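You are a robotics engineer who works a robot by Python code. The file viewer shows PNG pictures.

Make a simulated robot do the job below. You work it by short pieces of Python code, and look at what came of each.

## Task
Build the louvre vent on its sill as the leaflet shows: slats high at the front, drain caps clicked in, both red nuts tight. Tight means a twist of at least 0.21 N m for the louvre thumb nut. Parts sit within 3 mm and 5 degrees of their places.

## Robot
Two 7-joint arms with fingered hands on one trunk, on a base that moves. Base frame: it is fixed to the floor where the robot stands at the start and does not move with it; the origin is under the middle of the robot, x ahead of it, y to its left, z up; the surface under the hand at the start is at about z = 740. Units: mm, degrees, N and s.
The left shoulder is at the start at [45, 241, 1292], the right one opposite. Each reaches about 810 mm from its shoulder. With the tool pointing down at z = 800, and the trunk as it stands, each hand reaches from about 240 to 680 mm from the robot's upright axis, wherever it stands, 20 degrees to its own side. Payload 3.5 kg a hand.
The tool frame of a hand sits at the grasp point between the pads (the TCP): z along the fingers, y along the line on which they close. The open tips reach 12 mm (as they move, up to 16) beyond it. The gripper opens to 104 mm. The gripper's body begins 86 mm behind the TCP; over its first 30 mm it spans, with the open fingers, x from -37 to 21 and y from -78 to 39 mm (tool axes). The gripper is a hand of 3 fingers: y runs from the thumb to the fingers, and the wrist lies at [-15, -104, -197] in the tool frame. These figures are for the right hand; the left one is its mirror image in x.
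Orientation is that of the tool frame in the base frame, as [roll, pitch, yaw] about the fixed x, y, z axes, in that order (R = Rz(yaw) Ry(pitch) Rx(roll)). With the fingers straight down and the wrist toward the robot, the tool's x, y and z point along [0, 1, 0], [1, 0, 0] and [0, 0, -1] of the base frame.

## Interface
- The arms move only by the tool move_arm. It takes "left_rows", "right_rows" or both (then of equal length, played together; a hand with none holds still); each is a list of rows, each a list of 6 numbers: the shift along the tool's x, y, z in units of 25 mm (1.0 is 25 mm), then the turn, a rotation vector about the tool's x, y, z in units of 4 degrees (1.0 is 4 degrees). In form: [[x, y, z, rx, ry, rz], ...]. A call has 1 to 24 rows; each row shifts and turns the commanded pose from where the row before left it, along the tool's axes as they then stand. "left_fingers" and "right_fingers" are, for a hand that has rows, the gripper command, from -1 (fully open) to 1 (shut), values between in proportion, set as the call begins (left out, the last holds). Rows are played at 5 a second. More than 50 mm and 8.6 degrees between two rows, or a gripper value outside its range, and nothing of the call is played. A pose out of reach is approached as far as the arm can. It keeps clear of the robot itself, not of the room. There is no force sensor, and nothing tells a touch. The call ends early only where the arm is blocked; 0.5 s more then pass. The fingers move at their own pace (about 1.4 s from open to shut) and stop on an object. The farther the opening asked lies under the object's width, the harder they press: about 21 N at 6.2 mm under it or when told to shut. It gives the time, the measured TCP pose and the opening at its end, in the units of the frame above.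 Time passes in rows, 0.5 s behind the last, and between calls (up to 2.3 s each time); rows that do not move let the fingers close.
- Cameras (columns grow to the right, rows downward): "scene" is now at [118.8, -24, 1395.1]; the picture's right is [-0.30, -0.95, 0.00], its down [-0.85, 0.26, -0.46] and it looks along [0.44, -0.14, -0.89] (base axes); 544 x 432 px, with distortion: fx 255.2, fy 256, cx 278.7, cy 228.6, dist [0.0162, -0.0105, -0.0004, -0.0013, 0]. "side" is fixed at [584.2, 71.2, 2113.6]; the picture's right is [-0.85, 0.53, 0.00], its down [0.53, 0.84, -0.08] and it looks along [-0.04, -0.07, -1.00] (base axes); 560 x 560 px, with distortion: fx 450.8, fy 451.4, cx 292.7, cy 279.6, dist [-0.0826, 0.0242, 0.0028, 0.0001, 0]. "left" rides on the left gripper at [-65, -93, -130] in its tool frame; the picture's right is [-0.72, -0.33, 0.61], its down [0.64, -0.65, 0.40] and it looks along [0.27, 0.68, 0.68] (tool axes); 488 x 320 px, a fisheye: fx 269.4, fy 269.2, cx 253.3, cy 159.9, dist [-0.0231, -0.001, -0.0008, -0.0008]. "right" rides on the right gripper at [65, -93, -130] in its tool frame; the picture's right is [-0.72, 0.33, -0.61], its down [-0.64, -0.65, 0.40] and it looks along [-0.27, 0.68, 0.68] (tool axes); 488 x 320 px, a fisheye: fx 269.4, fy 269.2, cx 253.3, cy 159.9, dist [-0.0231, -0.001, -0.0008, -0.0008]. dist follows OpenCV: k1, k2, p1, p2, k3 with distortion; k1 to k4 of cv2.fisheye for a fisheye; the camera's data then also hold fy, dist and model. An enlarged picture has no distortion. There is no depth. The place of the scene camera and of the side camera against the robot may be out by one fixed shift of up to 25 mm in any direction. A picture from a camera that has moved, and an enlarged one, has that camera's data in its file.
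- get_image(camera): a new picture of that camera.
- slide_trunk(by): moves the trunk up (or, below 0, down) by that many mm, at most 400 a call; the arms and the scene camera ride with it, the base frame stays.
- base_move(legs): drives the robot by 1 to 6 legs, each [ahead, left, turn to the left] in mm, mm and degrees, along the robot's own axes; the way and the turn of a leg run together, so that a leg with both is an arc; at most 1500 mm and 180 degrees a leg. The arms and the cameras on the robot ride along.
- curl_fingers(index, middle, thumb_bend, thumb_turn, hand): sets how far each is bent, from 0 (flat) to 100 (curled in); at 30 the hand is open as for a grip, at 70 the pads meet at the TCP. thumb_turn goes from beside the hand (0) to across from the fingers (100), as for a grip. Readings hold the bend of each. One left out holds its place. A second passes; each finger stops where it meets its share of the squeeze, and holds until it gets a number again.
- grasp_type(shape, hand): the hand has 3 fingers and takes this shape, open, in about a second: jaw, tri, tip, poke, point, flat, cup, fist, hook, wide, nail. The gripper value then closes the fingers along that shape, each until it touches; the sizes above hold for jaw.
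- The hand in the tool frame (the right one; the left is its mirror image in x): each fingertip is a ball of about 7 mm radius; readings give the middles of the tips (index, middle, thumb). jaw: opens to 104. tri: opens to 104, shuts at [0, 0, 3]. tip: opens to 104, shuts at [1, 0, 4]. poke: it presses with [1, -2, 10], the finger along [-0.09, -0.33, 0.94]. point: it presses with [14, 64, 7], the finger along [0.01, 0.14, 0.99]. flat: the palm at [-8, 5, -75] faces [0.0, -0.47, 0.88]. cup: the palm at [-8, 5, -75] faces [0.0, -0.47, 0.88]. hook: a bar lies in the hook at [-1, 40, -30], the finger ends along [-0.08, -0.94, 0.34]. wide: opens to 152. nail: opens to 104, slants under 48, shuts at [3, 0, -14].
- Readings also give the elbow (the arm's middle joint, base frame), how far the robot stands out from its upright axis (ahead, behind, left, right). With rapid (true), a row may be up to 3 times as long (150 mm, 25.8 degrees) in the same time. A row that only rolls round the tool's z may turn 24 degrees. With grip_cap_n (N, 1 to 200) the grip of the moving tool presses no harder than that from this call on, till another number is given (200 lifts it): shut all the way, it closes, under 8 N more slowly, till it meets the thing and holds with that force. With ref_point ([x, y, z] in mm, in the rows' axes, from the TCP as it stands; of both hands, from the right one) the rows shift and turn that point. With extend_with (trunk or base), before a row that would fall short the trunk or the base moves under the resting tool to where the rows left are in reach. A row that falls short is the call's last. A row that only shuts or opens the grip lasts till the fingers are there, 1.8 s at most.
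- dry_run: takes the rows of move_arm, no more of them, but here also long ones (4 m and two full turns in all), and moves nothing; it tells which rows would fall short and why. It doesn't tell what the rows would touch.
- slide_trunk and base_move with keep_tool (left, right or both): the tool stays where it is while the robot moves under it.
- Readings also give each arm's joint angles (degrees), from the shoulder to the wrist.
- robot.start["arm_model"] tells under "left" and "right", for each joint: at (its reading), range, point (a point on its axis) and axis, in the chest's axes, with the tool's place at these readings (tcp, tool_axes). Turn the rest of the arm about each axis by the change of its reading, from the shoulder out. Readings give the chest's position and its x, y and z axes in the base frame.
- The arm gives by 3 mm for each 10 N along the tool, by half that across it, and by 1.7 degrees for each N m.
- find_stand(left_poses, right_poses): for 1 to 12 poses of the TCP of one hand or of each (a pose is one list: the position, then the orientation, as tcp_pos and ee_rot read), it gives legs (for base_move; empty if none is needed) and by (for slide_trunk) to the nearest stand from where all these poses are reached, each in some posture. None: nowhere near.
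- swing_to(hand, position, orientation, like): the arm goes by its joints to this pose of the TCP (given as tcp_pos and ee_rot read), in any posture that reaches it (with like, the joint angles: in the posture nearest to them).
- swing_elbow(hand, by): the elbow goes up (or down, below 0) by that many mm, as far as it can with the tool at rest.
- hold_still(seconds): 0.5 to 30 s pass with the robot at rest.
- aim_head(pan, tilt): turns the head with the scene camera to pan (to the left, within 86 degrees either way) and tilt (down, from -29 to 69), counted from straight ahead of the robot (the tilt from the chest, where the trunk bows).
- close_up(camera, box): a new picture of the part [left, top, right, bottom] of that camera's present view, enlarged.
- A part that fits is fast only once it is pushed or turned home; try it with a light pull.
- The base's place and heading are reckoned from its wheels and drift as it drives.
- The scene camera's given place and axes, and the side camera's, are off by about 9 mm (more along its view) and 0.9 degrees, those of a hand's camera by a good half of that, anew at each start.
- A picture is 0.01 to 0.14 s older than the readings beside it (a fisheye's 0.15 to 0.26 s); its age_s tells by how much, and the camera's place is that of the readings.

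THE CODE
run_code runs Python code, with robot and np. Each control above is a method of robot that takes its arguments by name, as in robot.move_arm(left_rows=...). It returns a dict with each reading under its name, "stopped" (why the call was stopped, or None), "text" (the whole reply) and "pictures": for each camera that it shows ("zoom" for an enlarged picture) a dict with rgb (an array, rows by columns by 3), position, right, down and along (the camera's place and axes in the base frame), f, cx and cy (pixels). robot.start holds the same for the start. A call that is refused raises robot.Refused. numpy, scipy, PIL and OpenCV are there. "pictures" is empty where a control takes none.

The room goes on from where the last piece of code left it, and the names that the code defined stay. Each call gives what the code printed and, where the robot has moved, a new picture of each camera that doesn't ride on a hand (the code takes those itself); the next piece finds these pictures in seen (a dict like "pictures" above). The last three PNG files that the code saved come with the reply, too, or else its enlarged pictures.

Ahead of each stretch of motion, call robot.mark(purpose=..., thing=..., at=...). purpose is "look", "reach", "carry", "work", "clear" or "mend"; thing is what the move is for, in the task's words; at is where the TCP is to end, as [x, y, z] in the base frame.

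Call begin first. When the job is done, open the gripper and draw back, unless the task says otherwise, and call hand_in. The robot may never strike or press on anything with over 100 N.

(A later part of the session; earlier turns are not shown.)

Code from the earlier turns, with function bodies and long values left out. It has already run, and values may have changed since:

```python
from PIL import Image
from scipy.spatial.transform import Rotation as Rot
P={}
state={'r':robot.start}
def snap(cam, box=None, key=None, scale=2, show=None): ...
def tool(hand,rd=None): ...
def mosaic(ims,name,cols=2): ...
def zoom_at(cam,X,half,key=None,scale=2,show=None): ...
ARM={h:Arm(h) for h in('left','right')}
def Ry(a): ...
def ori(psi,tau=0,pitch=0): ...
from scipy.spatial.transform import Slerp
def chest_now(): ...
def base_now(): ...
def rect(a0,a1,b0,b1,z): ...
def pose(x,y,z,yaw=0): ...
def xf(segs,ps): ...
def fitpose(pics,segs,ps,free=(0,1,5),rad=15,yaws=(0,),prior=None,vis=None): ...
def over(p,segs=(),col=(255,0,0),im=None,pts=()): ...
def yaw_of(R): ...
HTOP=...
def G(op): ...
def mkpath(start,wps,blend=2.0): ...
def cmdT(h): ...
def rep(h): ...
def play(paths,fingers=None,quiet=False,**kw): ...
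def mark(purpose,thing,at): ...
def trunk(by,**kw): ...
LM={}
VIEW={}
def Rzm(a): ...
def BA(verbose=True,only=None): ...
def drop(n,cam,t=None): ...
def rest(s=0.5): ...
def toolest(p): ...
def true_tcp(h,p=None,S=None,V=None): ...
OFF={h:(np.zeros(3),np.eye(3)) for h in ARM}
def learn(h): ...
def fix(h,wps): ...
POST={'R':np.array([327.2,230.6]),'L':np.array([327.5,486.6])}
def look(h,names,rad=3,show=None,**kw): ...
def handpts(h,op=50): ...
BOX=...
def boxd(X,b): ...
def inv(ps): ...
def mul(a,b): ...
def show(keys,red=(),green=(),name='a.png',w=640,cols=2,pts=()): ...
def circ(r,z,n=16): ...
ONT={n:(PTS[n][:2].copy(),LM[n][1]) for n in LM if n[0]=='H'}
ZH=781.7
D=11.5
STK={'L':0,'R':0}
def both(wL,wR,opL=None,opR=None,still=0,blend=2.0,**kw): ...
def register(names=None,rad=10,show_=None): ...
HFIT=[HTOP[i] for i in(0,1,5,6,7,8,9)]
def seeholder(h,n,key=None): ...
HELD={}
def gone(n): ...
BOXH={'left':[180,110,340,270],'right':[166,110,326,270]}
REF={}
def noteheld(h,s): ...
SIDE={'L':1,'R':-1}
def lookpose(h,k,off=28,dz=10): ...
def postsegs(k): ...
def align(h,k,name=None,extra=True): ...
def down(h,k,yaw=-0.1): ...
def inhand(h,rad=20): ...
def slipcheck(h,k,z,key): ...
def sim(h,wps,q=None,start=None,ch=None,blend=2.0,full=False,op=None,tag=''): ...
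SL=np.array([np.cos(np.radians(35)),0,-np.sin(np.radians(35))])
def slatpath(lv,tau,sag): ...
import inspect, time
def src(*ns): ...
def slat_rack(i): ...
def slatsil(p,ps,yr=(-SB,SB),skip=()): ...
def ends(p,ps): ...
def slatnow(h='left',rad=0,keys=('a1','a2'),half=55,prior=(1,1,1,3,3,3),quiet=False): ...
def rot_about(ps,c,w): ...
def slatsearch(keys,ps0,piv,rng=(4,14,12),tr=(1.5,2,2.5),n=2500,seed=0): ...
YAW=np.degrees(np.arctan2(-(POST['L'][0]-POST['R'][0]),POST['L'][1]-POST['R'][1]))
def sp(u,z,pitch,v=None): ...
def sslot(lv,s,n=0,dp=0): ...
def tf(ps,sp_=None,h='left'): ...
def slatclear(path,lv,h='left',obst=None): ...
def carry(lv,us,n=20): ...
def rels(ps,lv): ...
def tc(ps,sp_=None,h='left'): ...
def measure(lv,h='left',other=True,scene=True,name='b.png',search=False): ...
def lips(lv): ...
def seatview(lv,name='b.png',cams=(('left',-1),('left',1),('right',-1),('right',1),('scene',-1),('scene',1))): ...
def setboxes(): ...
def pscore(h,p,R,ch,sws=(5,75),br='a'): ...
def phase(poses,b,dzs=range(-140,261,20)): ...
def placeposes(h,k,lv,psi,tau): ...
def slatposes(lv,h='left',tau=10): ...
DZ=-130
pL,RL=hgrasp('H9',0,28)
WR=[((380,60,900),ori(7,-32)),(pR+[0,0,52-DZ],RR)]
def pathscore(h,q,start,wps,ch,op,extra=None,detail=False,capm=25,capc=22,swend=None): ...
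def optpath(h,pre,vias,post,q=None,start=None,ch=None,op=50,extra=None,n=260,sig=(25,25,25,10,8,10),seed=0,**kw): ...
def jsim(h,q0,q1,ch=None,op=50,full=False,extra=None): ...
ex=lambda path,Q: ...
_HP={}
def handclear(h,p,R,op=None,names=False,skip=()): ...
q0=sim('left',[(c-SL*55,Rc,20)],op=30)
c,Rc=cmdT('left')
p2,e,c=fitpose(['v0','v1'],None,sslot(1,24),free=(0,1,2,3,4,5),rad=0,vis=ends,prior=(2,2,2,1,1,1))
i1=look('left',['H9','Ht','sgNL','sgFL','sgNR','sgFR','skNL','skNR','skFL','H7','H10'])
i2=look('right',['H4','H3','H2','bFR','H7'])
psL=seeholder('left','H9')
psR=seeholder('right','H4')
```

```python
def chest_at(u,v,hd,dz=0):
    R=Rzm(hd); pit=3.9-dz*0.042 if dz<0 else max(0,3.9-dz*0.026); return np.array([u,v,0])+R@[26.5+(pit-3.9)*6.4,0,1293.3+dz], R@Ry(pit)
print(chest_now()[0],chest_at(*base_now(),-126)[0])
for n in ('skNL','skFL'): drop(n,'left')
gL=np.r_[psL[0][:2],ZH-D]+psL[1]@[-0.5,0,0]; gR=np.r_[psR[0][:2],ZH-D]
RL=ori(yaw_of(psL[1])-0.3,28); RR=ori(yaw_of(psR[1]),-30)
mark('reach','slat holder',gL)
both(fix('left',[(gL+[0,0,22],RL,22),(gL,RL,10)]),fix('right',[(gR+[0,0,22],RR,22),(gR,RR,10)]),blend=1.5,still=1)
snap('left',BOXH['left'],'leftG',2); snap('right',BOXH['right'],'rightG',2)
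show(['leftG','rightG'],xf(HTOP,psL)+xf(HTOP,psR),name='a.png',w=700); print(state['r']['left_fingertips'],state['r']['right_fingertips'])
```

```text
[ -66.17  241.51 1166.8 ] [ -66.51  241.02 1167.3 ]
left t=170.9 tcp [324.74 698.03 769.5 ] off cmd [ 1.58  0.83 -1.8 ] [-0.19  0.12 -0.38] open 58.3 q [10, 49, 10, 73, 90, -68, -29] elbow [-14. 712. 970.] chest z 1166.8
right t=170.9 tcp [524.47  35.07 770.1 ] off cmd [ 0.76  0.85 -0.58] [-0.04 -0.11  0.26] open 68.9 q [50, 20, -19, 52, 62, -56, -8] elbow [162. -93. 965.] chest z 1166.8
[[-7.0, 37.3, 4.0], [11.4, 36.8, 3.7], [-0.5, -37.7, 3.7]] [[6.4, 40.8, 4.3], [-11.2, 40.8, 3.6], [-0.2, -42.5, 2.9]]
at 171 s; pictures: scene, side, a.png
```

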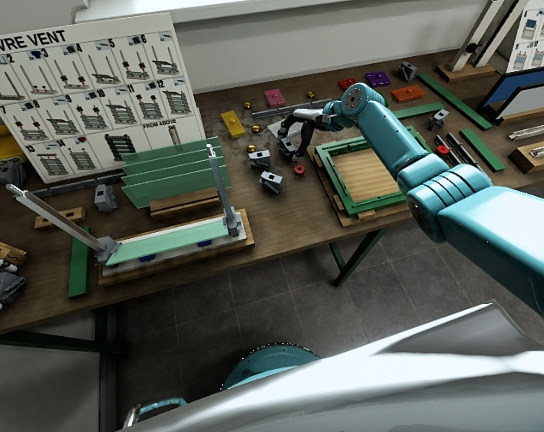

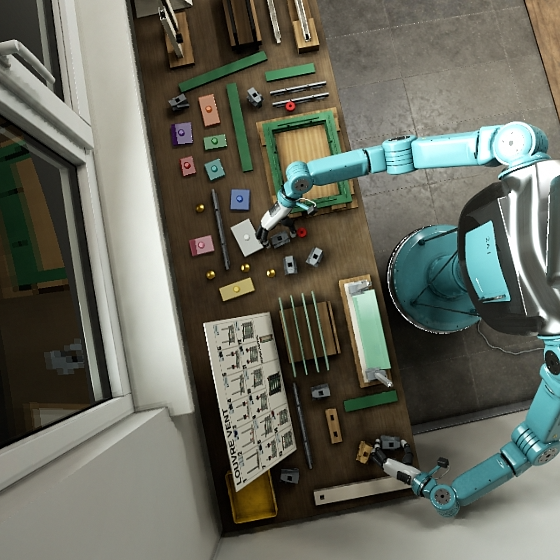

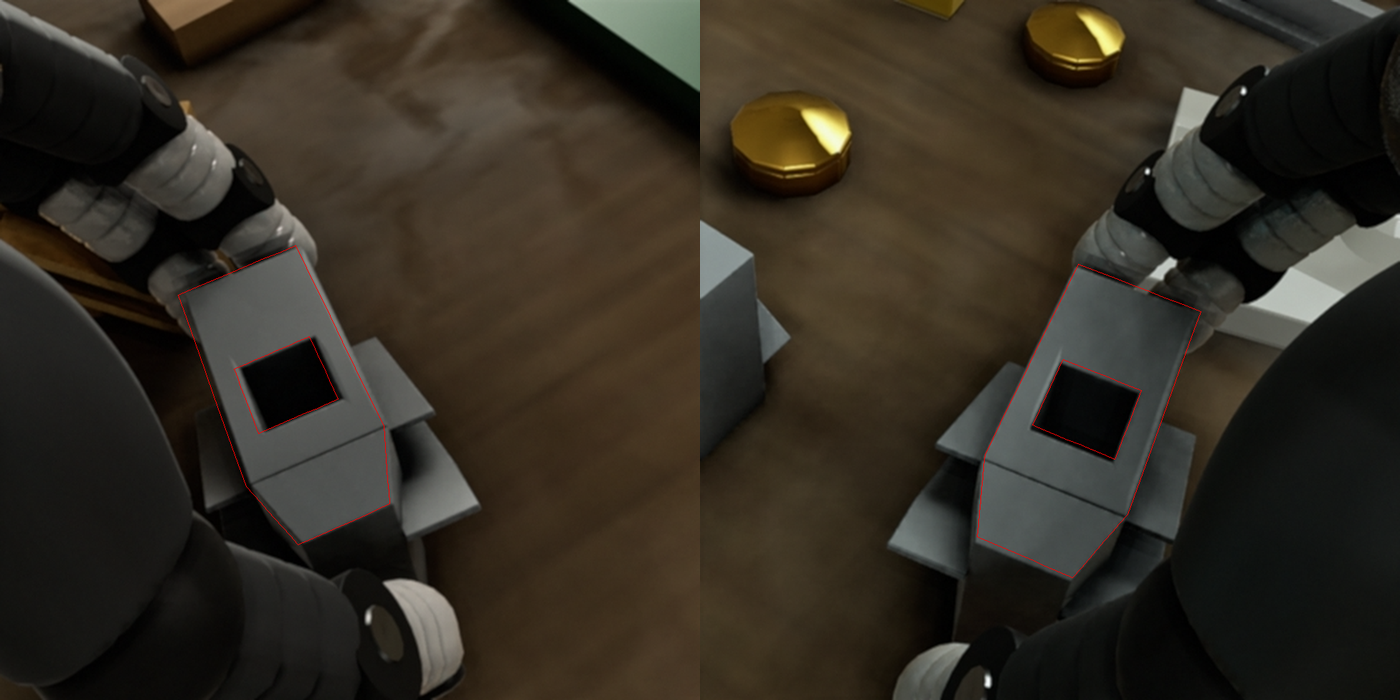

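```python
both([],[],opL=0,opR=0,grip_cap_n=11); rest(0.5)
print(state['r']['left_fingertips'],state['r']['right_fingertips'],state['r']['left_opening'],state['r']['right_opening'])
def takeheld(h,n,ps0):
    p=snap(h,BOXH[h],h+'G',2); ps,e,c=fitpose([p],HFIT,ps0,rad=20,yaws=(-3,0,3)); print(h,n,'moved',ps[0]-ps0[0],round(yaw_of(ps[1])-yaw_of(ps0[1]),1),round(e,2),c)
    HELD[h]=mul(inv(true_tcp(h,p)),ps); noteheld(h,1); gone(n); return over(p,xf(HTOP,mul(true_tcp(h,p),HELD[h]))).resize((700,700))
mosaic([takeheld('left','H9',psL),takeheld('right','H4',psR)],'a.png',2)
```

```text
left t=172.6 tcp [324.77 697.93 769.8 ] off cmd [ 1.62  0.74 -1.5 ] [-0.19  0.12 -0.38] open 46.6 q [10, 49, 10, 73, 90, -68, -29] elbow [-14. 712. 970.] chest z 1166.8
right t=172.6 tcp [524.41  34.94 770.  ] off cmd [ 0.7   0.72 -0.68] [-0.06 -0.02  0.11] open 45.2 q [50, 20, -19, 52, 62, -56, -8] elbow [162. -93. 965.] chest z 1166.8
[[-6.0, 31.7, 4.3], [10.4, 31.4, 3.6], [-0.3, -31.0, 2.8]] [[5.7, 27.9, 4.4], [-10.3, 27.7, 4.1], [-1.0, -34.2, 2.9]] 46.6 44.9
left H9 moved [ 0.76 -0.8   0.  ] -0.1 0.1 110
left held [ -6.27  -0.2  -11.53] bias [-0.01  0.01  0.01] [-0.83  0.07 -0.01] 0.09 0.09 782.3372159111905
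right H4 moved [-2.44  0.14  0.  ] -0.5 0.08 119
right held [  6.78  -2.61 -10.33] bias [ 0.11  0.01 -0.17] [ 0.79 -0.12  0.  ] 0.07 0.07 782.1451569246091
at 173 s; pictures: scene, side, a.png
```

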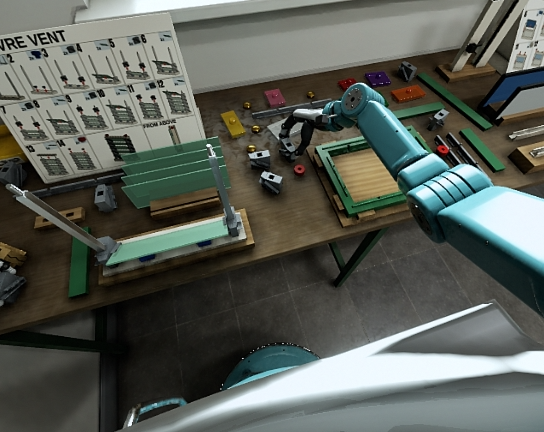

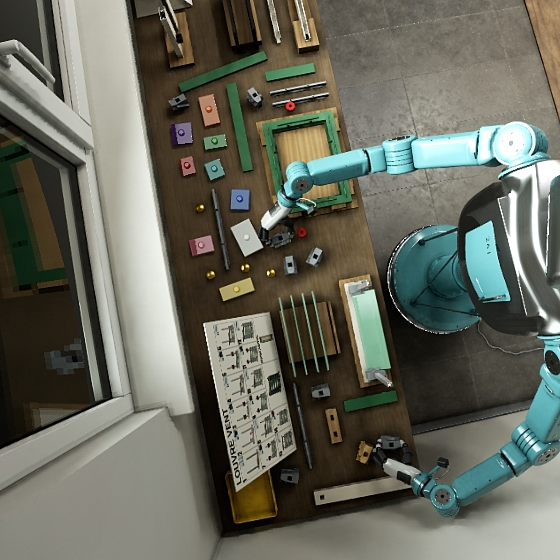

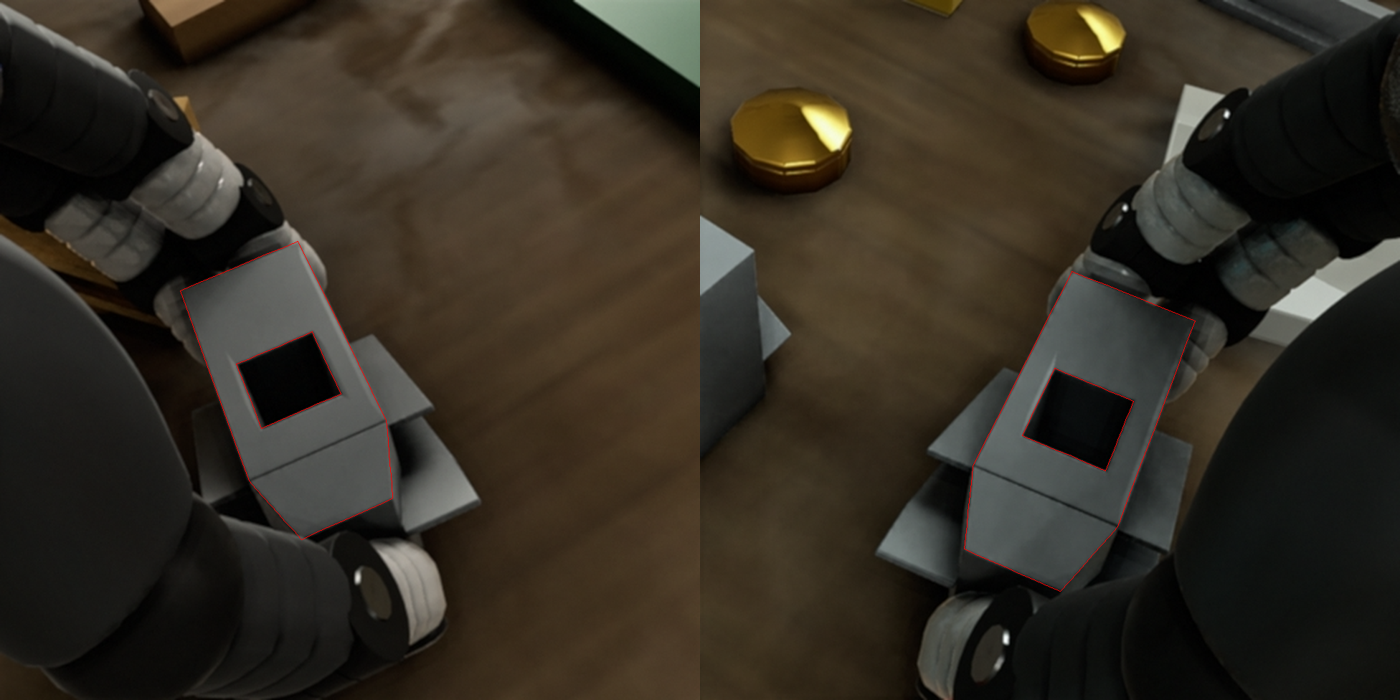

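```python
mark('carry','slat holder',np.r_[POST['L'],842])
trunk(216); rest(0.5); rep('left'); rep('right')
mosaic([inhand('left'),inhand('right')],'a.png',2); print(chest_now()[0],chest_at(*base_now(),90)[0])
W={}
for h,k in (('left','L'),('right','R')):
    lp=lookpose(h,k,off=32); c,Rc=cmdT(h); mid=(c*0.45+lp[0]*0.55)*[1,1,0]+[0,0,1048]
    W[h]=[(mid+[0,SIDE[k]*10,0],Slerp([0,1],Rot.from_matrix([Rc,lp[1]]))(0.65).as_matrix(),40),(*lp,30)]
    q=sim(h,W[h],op=50); f,zs=down(h,k); sim(h,[f(1020),f(zs)],q=q,op=50)
```

```text
trunk None [-13.7, 261.5, 1309.8] [0.9351, -0.3492, -0.06] [-403.0, 351.0]
left t=175.9 tcp [323.74 698.4  910.4 ] off cmd [-0.13  0.06 -0.1 ] [0. 0. 0.] open 46.0 q [16, 46, 4, 65, 86, -68, -30] elbow [ -12.  702. 1112.] chest z 1309.9
right t=175.9 tcp [525.4   34.88 910.  ] off cmd [-0.02  0.63 -0.4 ] [ 0.14  0.37 -0.1 ] open 44.6 q [60, 13, -19, 21, 67, -51, -25] elbow [ 177.  -58. 1165.] chest z 1309.9
left slip [-0.05  0.13 -0.58] [ 0.19 -0.48 -0.65] 0.12 135 [[-6.0, 31.7, 4.3], [10.4, 31.4, 3.6], [1.4, -31.5, 2.0]]
right slip [ 0.08 -0.11 -0.06] [0.29 0.08 0.08] 0.07 156 [[5.7, 27.9, 4.4], [-10.3, 27.7, 4.1], [-1.0, -34.2, 2.9]]
[-103.56  242.13 1309.9 ] [-115.35  241.07 1383.3 ]
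 left 10 rows; margin 27 (j4) min|q6| 67 err 0.0 {} q [13, 49, -2, 117, 62, -70, 34] elbow [ -22.  709. 1116.]
 left 8 rows; margin 26 (j4) min|q6| 43 err 0.0 {'postL': 15, 'louvre': 8, 'stackL': 13} q [6, 34, -16, 92, 53, -43, 14] elbow [ -46.  645. 1056.]
 right 11 rows; margin 22 (j4) min|q6| 53 err 0.0 {} q [29, 19, -32, 122, 26, -84, 56] elbow [  65.  -80. 1057.]
 right 8 rows; margin 23 (j4) min|q6| 46 err 0.0 {'postR': 14, 'louvre': 8, 'stackR': 14} q [17, 14, -41, 91, 13, -46, 52] elbow [   6.  -54. 1025.]
at 176 s; pictures: scene, side, a.png
```

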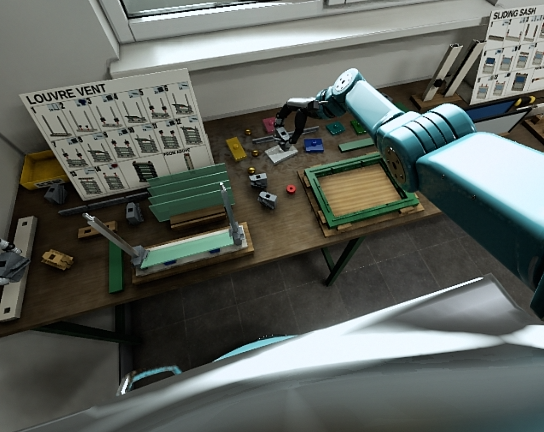

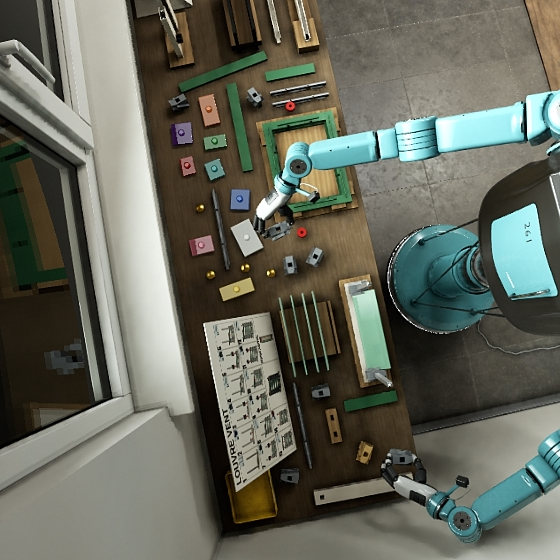

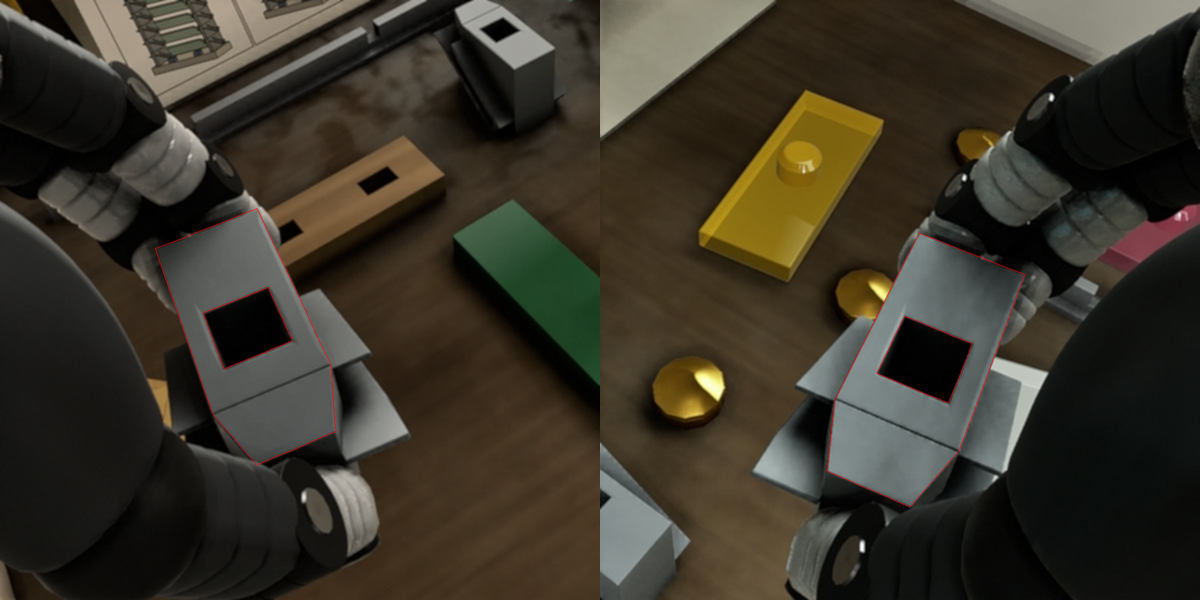

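```python
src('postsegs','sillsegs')
OFF['left']=(np.array([-0.5,-0.8,1.0]),np.eye(3)); OFF['right']=(np.array([-1.0,-1.0,1.0]),np.eye(3))
both(fix('left',W['left']),fix('right',W['right']),still=2)
mosaic([align('left','L'),align('right','R')],'a.png',2)
show(['leftQ','rightQ'],[s for k in POST for s in xf(HTOP,pose(*POST[k],811.4,YAW))],name='b.png',w=600)
```

```text
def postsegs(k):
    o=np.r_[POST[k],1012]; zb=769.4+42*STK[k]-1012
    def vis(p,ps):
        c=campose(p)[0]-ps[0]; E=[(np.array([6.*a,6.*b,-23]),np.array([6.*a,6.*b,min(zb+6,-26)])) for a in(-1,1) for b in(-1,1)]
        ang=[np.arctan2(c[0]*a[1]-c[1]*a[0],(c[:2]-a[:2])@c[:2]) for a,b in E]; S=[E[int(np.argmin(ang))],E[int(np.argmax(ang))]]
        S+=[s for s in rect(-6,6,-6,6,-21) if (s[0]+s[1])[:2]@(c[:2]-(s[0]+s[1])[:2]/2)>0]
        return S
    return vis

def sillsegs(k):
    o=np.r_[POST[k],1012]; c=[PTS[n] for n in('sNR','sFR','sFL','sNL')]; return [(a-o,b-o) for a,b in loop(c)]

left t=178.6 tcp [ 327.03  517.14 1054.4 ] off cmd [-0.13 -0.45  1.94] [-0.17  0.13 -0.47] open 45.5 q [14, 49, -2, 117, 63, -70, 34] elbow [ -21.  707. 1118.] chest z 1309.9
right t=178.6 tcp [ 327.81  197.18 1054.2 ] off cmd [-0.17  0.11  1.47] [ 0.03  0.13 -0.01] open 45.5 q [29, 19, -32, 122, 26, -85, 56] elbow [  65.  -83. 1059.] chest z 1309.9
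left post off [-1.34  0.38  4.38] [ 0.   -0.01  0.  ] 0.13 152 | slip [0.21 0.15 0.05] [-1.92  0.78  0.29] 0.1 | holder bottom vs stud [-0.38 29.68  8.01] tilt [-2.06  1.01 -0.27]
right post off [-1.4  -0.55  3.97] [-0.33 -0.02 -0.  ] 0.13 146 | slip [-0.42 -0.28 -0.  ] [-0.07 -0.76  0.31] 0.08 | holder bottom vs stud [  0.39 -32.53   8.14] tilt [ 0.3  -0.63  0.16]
at 179 s; pictures: scene, side, a.png, b.png
```

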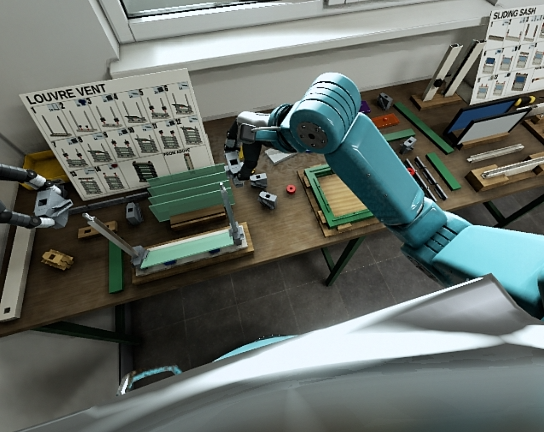

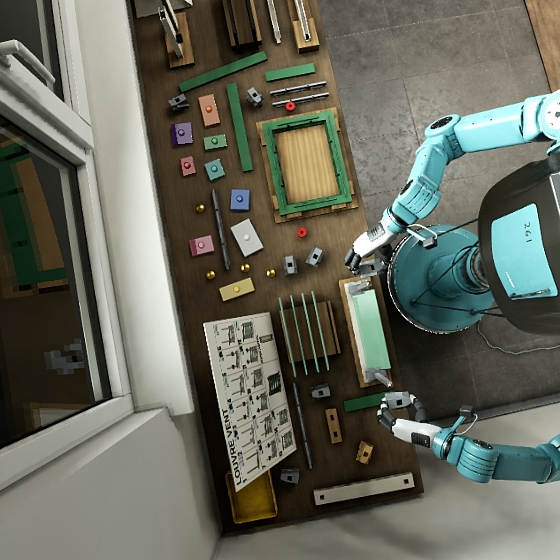

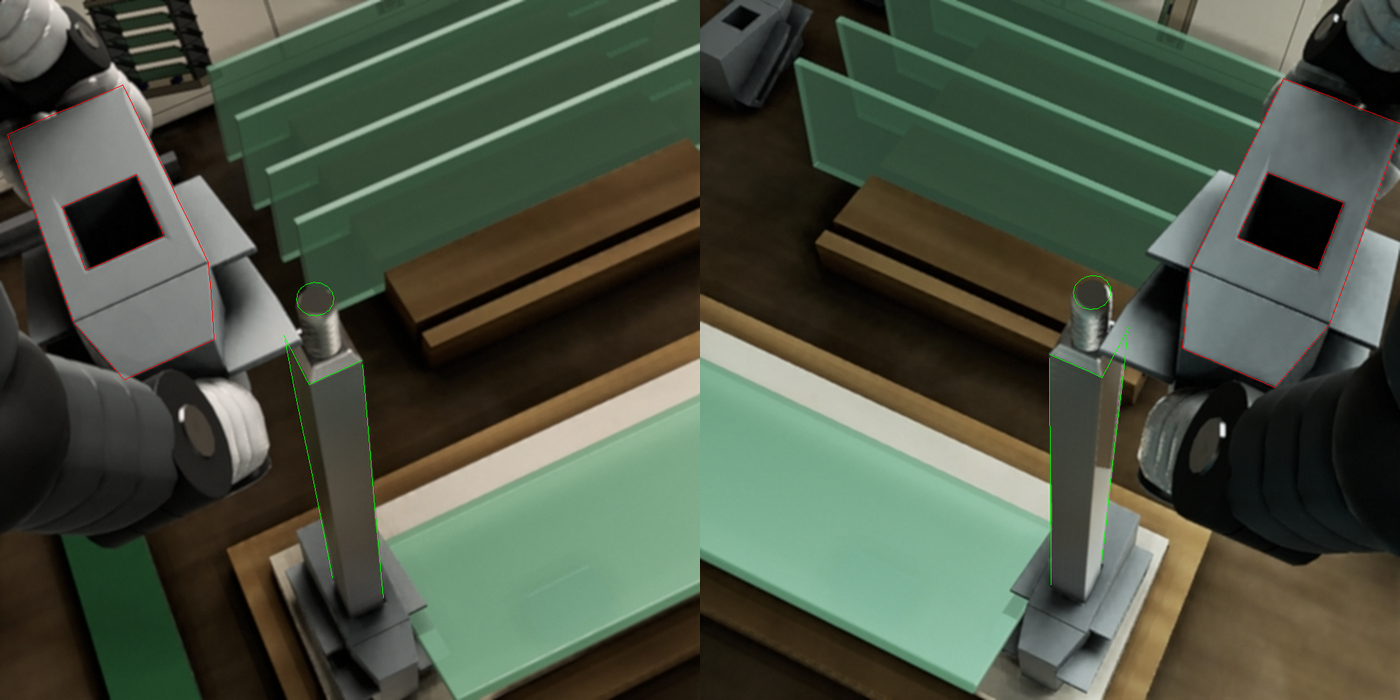

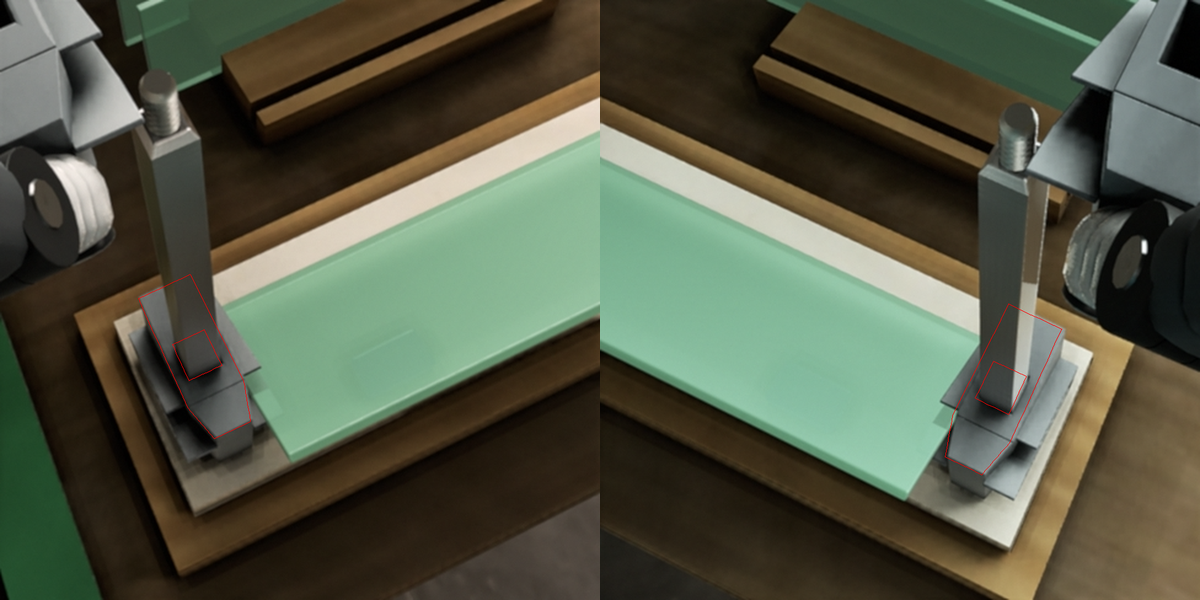

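```python
for k in ('leftP','rightP'): print(k,P[k].get('age_s'),tool(k[:-1],P[k]['read'])[0],toolest(P[k])[0])
i1=look('left',['sNR','bFR','bNR','bNL','H2','H3','sgNR','sgFR','sgNL']); i2=look('right',['sNR','bFR','bNR','bNL','H7','sgNR','sgFR','sgNL','H2']); t=state['r']['time_s']; print(VIEW[('left',t)],VIEW[('right',t)])
register(['sNR','bFR','H3','H7','bNR','sgNR','sgNL','H2'])
mosaic(i1+i2,'c.png',7)
mosaic([align('left','L'),align('right','R')],'a.png',2)
for k in POST: zoom_at('scene',(*POST[k],1005),46,'s'+k,2)
show(['sL','sR'],[s for k in POST for s in xf(rect(-6,6,-6,6,-21)+circ(3.6,0),pose(*POST[k],1012))],name='b.png',w=800)
```

```text
leftP 0.24 [ 485.9  368.4 1054.4] [ 485.54  369.2  1053.77]
rightP 0.206 [ 374.4   68.5 1054.2] [ 374.52   68.63 1054.03]
left {'sNR': ([1.5, -0.6], np.float64(9.3), 'ok'), 'bFR': ([-0.2, -1.0], np.float64(0.4), 'BAD'), 'bNR': ([-0.2, -1.0], np.float64(11.6), 'ok'), 'H2': ([0.2, -0.8], np.float64(21.3), 'ok'), 'H3': ([0.3, -0.6], np.float64(18.2), 'ok'), 'sgFR': ([-0.0, -3.4], np.float64(0.3), 'BAD')}
right {'bFR': ([-1.0, -1.4], np.float64(25.6), 'ok'), 'bNL': ([-0.7, -2.7], np.float64(12.0), 'ok'), 'H7': ([-0.5, -2.9], np.float64(12.1), 'ok'), 'sgNR': ([0.3, -3.2], np.float64(13.8), 'ok'), 'sgFR': ([-0.4, -3.4], np.float64(10.4), 'ok'), 'sgNL': ([0.8, -3.0], np.float64(9.7), 'ok'), 'H2': ([0.9, 0.8], np.float64(0.2), 'BAD')}
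[-0.18  0.41  0.06  0.03 -0.03 -0.  ] [ 0.62  0.17  0.35  0.21 -0.07  0.14]
scene {'sNR': ([-0.3, -0.3], np.float64(28.0), 'ok'), 'bFR': ([-0.0, -0.7], np.float64(29.3), 'ok'), 'H3': ([0.3, -0.4], np.float64(28.1), 'ok')}
scene {'H7': ([-0.2, -0.5], np.float64(15.1), 'ok'), 'bNR': ([0.4, -0.3], np.float64(23.5), 'ok'), 'sgNR': ([0.0, -0.4], np.float64(12.8), 'ok'), 'sgNL': ([0.5, -0.5], np.float64(19.4), 'ok'), 'H2': ([0.0, -0.3], np.float64(26.4), 'ok')}
stand 3 [0.51 1.58 0.24]
('scene', 178.6) [ 0.    0.    0.05  0.03 -0.02  0.  ]
rms 0.27 []
base [-126.99  241.65   -0.1 ]
left post off [-1.41  0.96  4.03] [ 0.03 -0.02  0.  ] 0.14 154 | slip [-0.01 -0.    0.03] [ 0.02  0.1  -0.02] 0.09 | holder bottom vs stud [-0.63 29.75  8.44] tilt [-2.02  1.1  -0.33]
right post off [-1.69  0.01  5.78] [ 0.02 -0.32  0.  ] 0.12 148 | slip [ 0.01  0.04 -0.  ] [-0.12  0.02 -0.  ] 0.08 | holder bottom vs stud [  1.07 -32.32   6.88] tilt [ 0.05 -0.31  0.26]
at 179 s; pictures: c.png, a.png, b.png
```

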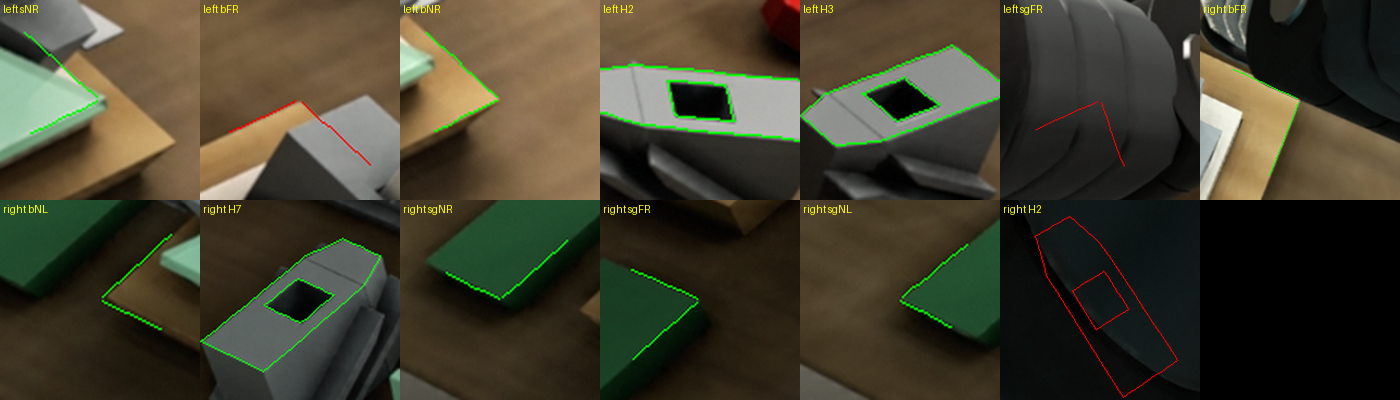

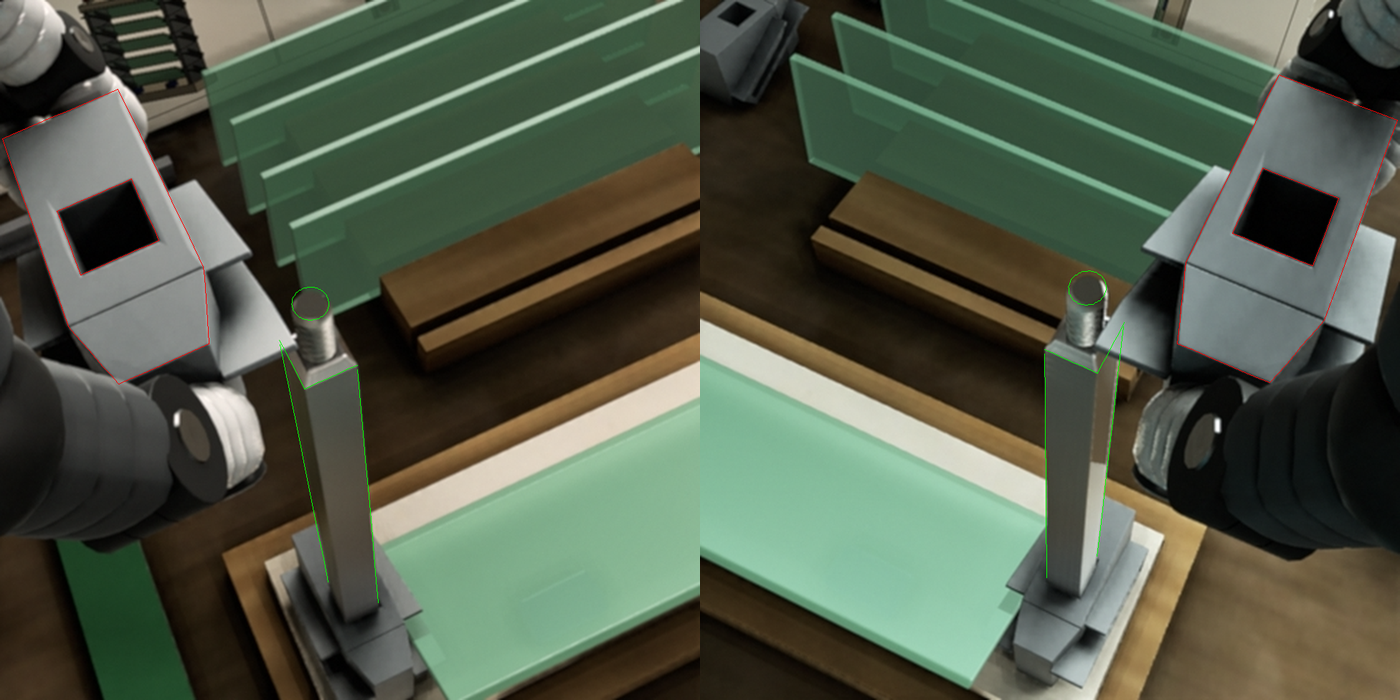

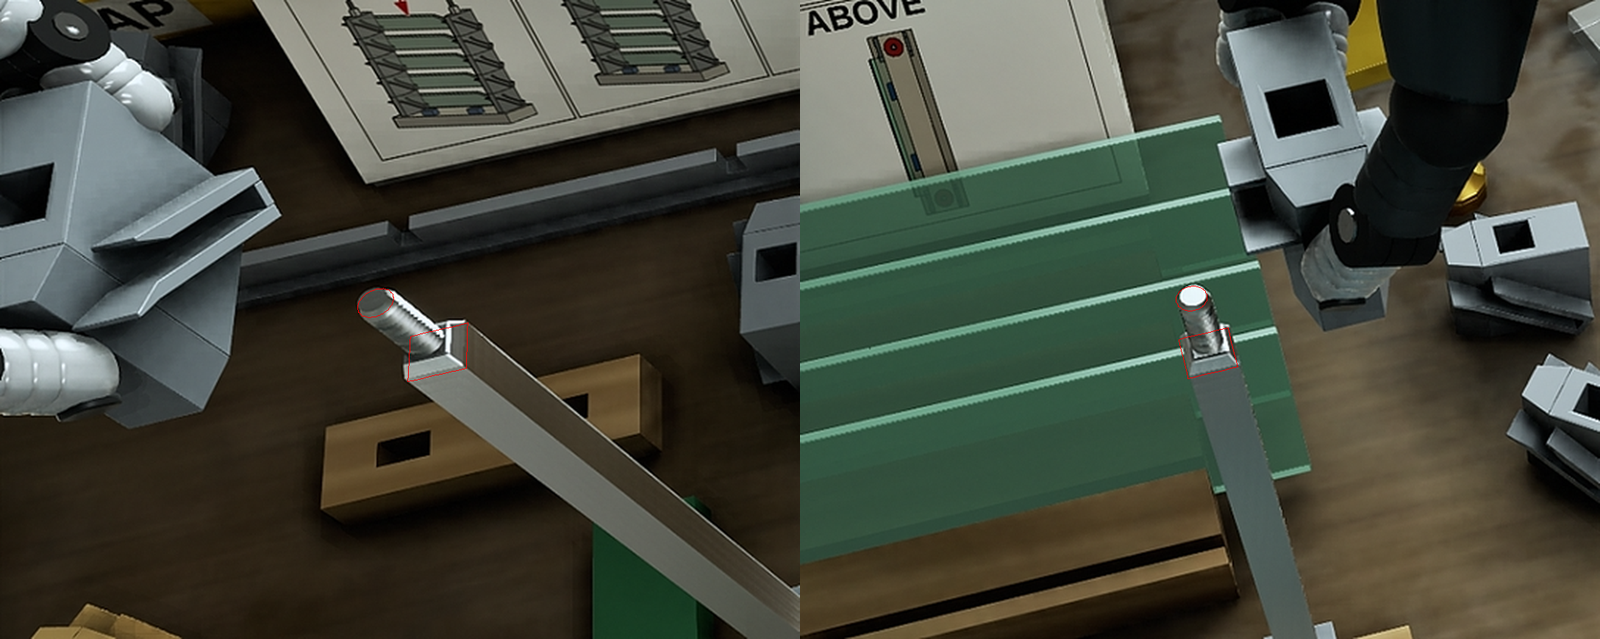

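```python
drop('sNR','left'); BA(False,only=[('left',state['r']['time_s'])])
def align(h,k):
    p=zoom_at(h,(*POST[k],1012),75,h+'P',2); q=zoom_at(h,(POST[k][0],POST[k][1],769+42*STK[k]),50,h+'Q',2); vis=postsegs(k)
    def top(p_):   # far and side edges are hidden by the post in part; the robust fit copes
        return xf(HTOP,pose(0,0,769.4+42*STK[k]-1012,YAW))
    pp,e,c=fitpose([p,q],None,pose(*POST[k],1012),free=(0,1,3,4,5),rad=8,prior=(0.8,0.8,0.08,0.08,0.08),vis=lambda p_,ps:(vis(p_,ps)+circ(3.3,0) if p_ is p else vis(p_,ps)[:2]+top(p_)))
    t0=true_tcp(h); ps0=mul(mul(t0,HELD[h]),inv(REF[h])); hp,e2,c2=fitpose([p],HTOP,ps0,free=(0,1,2,3,4,5),rad=8,prior=(0.5,0.5,0.15,0.6,0.6,1)); hq=mul(hp,REF[h])
    rel=mul(inv(pp),hq); bot=rel[0]+rel[1]@[0,0,-42]
    print(h,'post off',pp[0]-np.r_[POST[k],1012],np.degrees(Rot.from_matrix(pp[1]).as_rotvec()),round(e,2),c,'| slip',hp[0]-ps0[0],np.degrees(Rot.from_matrix(hp[1]@ps0[1].T).as_rotvec()),round(e2,2),'| holder bottom vs stud',bot,'tilt',np.degrees(Rot.from_matrix(rel[1]).as_rotvec()))
    HELD[h]=mul(inv(t0),hq); tt=mul(mul(pose(*POST[k],1012),inv(pp)),t0); c,Rc=cmdT(h); OFF[h]=(c-tt[0],Rc@tt[1].T); print('   OFF',OFF[h][0])
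    im=over(p,xf(vis(p,pp)+circ(3.3,0)+top(p),pp),(0,255,0),over(p,xf(HTOP,hp))); return im.resize((800,800),Image.LANCZOS)
mosaic([align('left','L'),align('right','R')],'a.png',2)
# cross-check of the holders' tilt with the scene camera
for h,k in (('left','L'),('right','R')):
    ps=mul(true_tcp(h),HELD[h]); zoom_at('scene',ps[0]-[0,0,20],46,'s'+k,2)
HBOX=HTOP+xf(HTOP[:6],pose(0,0,-42))
show(['sL','sR'],[s for h in ARM for s in xf(HBOX,mul(true_tcp(h),HELD[h]))],name='b.png',w=800)
```

```text
left post off [0.62 0.12 0.  ] [-0.03 -0.08  0.75] 0.22 220 | slip [-0.02  0.    0.03] [-0.06 -0.04 -0.02] 0.1 | holder bottom vs stud [-1.78 30.19 12.33] tilt [-2.    1.12 -1.11]
   OFF [ 0.74 -0.01 -1.18]
right post off [0.64 1.19 0.  ] [-0.19 -0.02 -1.11] 0.21 220 | slip [ 0. -0. -0.] [-0.06 -0.01 -0.  ] 0.08 | holder bottom vs stud [ -0.64 -33.61  12.54] tilt [ 0.19 -0.61  1.36]
   OFF [-0.45  0.64 -1.54]
at 179 s; pictures: a.png, b.png
```

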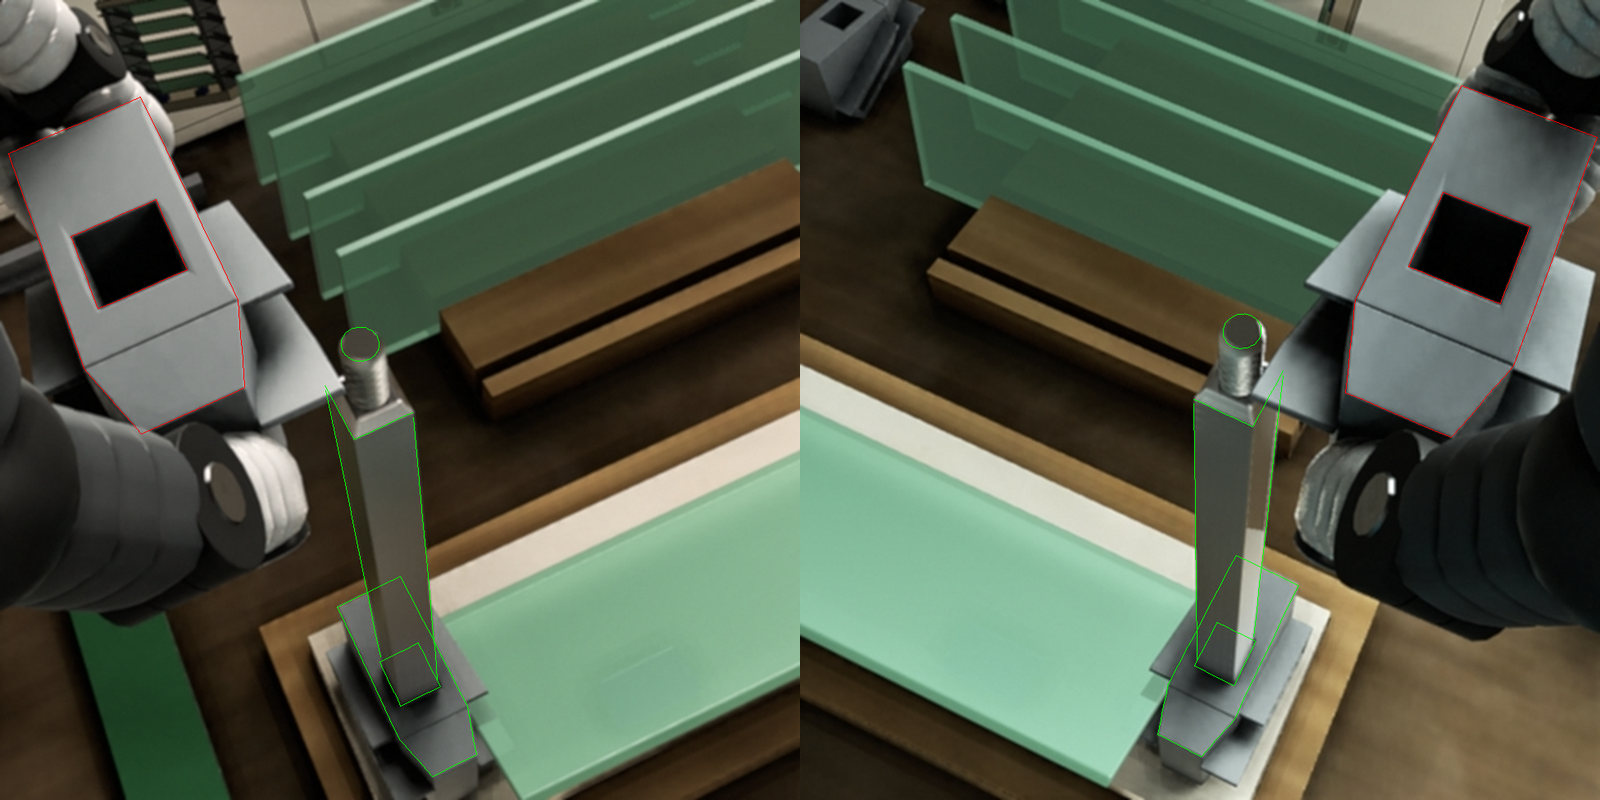

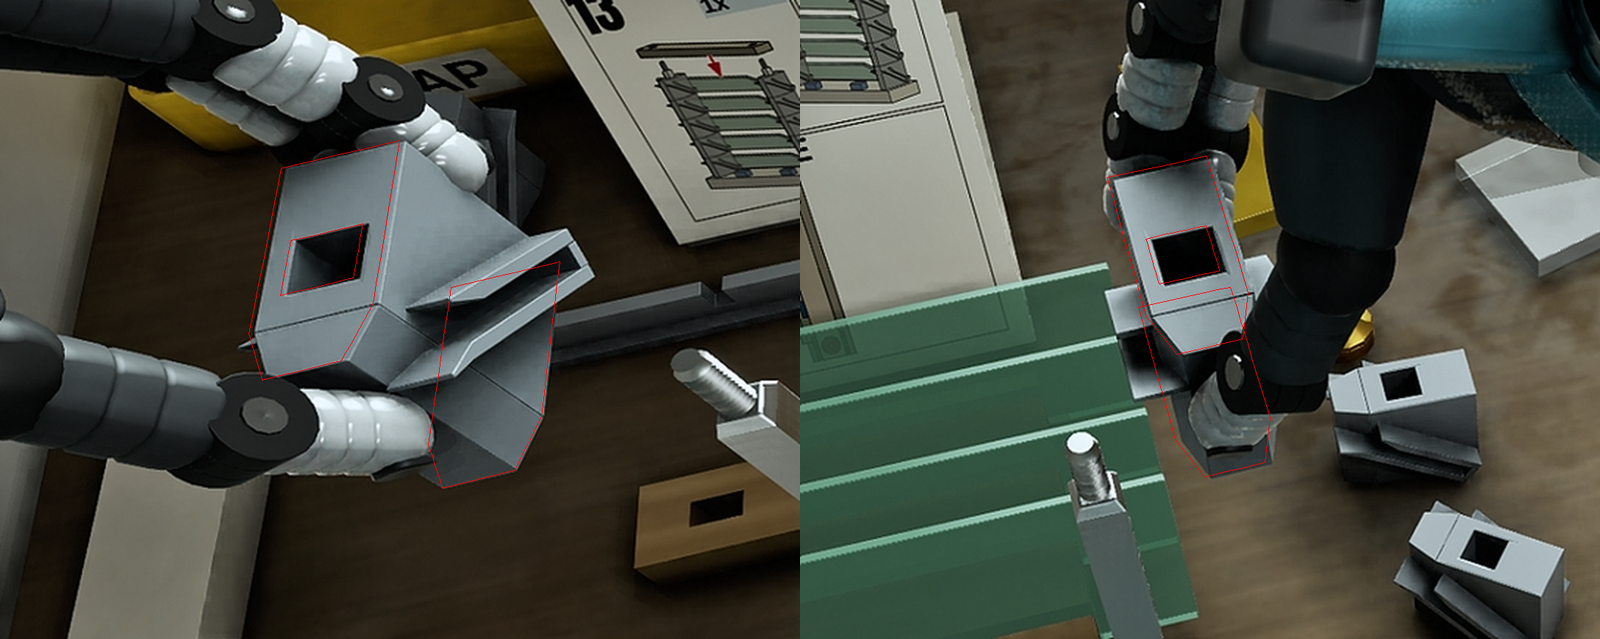

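```python
s_=inspect.getsource(align).replace('free=(0,1,3,4,5),rad=8,prior=(0.8,0.8,0.08,0.08,0.08)','free=(0,1,3,4),rad=8,prior=(0.8,0.8,0.08,0.08)'); exec(s_)
align('left','L'); align('right','R')
t0=true_tcp('left'); ps=mul(t0,HELD['left']); ps=rot_about(ps,ps[0]+ps[1]@[0,0,-42],[0.9,-0.3,0]); HELD['left']=mul(inv(t0),ps)
F={h:down(h,h[0].upper(),YAW) for h in ARM}
def thr(h): f=F[h][0]; return fix(h,[(*f(1020),20),(*f(1000),10),(*f(978),5)])
both(thr('left'),thr('right'),blend=1.5,still=1)
okL,hL=slipcheck('left','L',1015,'cL'); okR,hR=slipcheck('right','R',1015,'cR'); print(okL,okR)
show(['cL','cR'],xf(HTOP,hL)+xf(HTOP,hR),name='a.png',w=700)
```

```text
left post off [0.61 0.11 0.  ] [-0.02 -0.07  0.  ] 0.27 221 | slip [-0.02  0.    0.02] [-0.03  0.04 -0.01] 0.09 | holder bottom vs stud [-2.21 30.17 12.35] tilt [-2.05  1.13 -0.38]
   OFF [ 1.14 -0.02 -1.18]
right post off [0.64 1.28 0.  ] [-0.19 -0.05  0.  ] 0.22 221 | slip [ 0. -0. -0.] [ 0.03  0.03 -0.01] 0.08 | holder bottom vs stud [ -1.3  -33.66  12.53] tilt [ 0.22 -0.55  0.25]
   OFF [ 0.19  0.77 -1.53]
left t=181.1 tcp [ 328.59  486.28 1006.4 ] off cmd [-0.41 -0.84  0.26] [-0.33  0.25 -0.52] open 45.3 q [11, 44, -9, 117, 54, -65, 34] elbow [ -23.  692. 1098.] chest z 1309.9
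right t=181.1 tcp [ 329.21  231.03 1005.6 ] off cmd [-0.2  -0.07 -0.58] [-0.16  0.28 -0.11] open 45.5 q [26, 15, -37, 115, 19, -78, 57] elbow [  52.  -61. 1048.] chest z 1309.9
left slip [0.09 0.52 0.16] [-1.15  0.61  0.47] 0.08 top [ 328.01  486.31 1019.23] dz 0.3
right slip [ 0.15  0.22 -0.03] [-0.47  0.15 -0.4 ] 0.07 top [ 326.42  231.76 1019.49] dz -0.6
True True
at 181 s; pictures: scene, side, a.png
```

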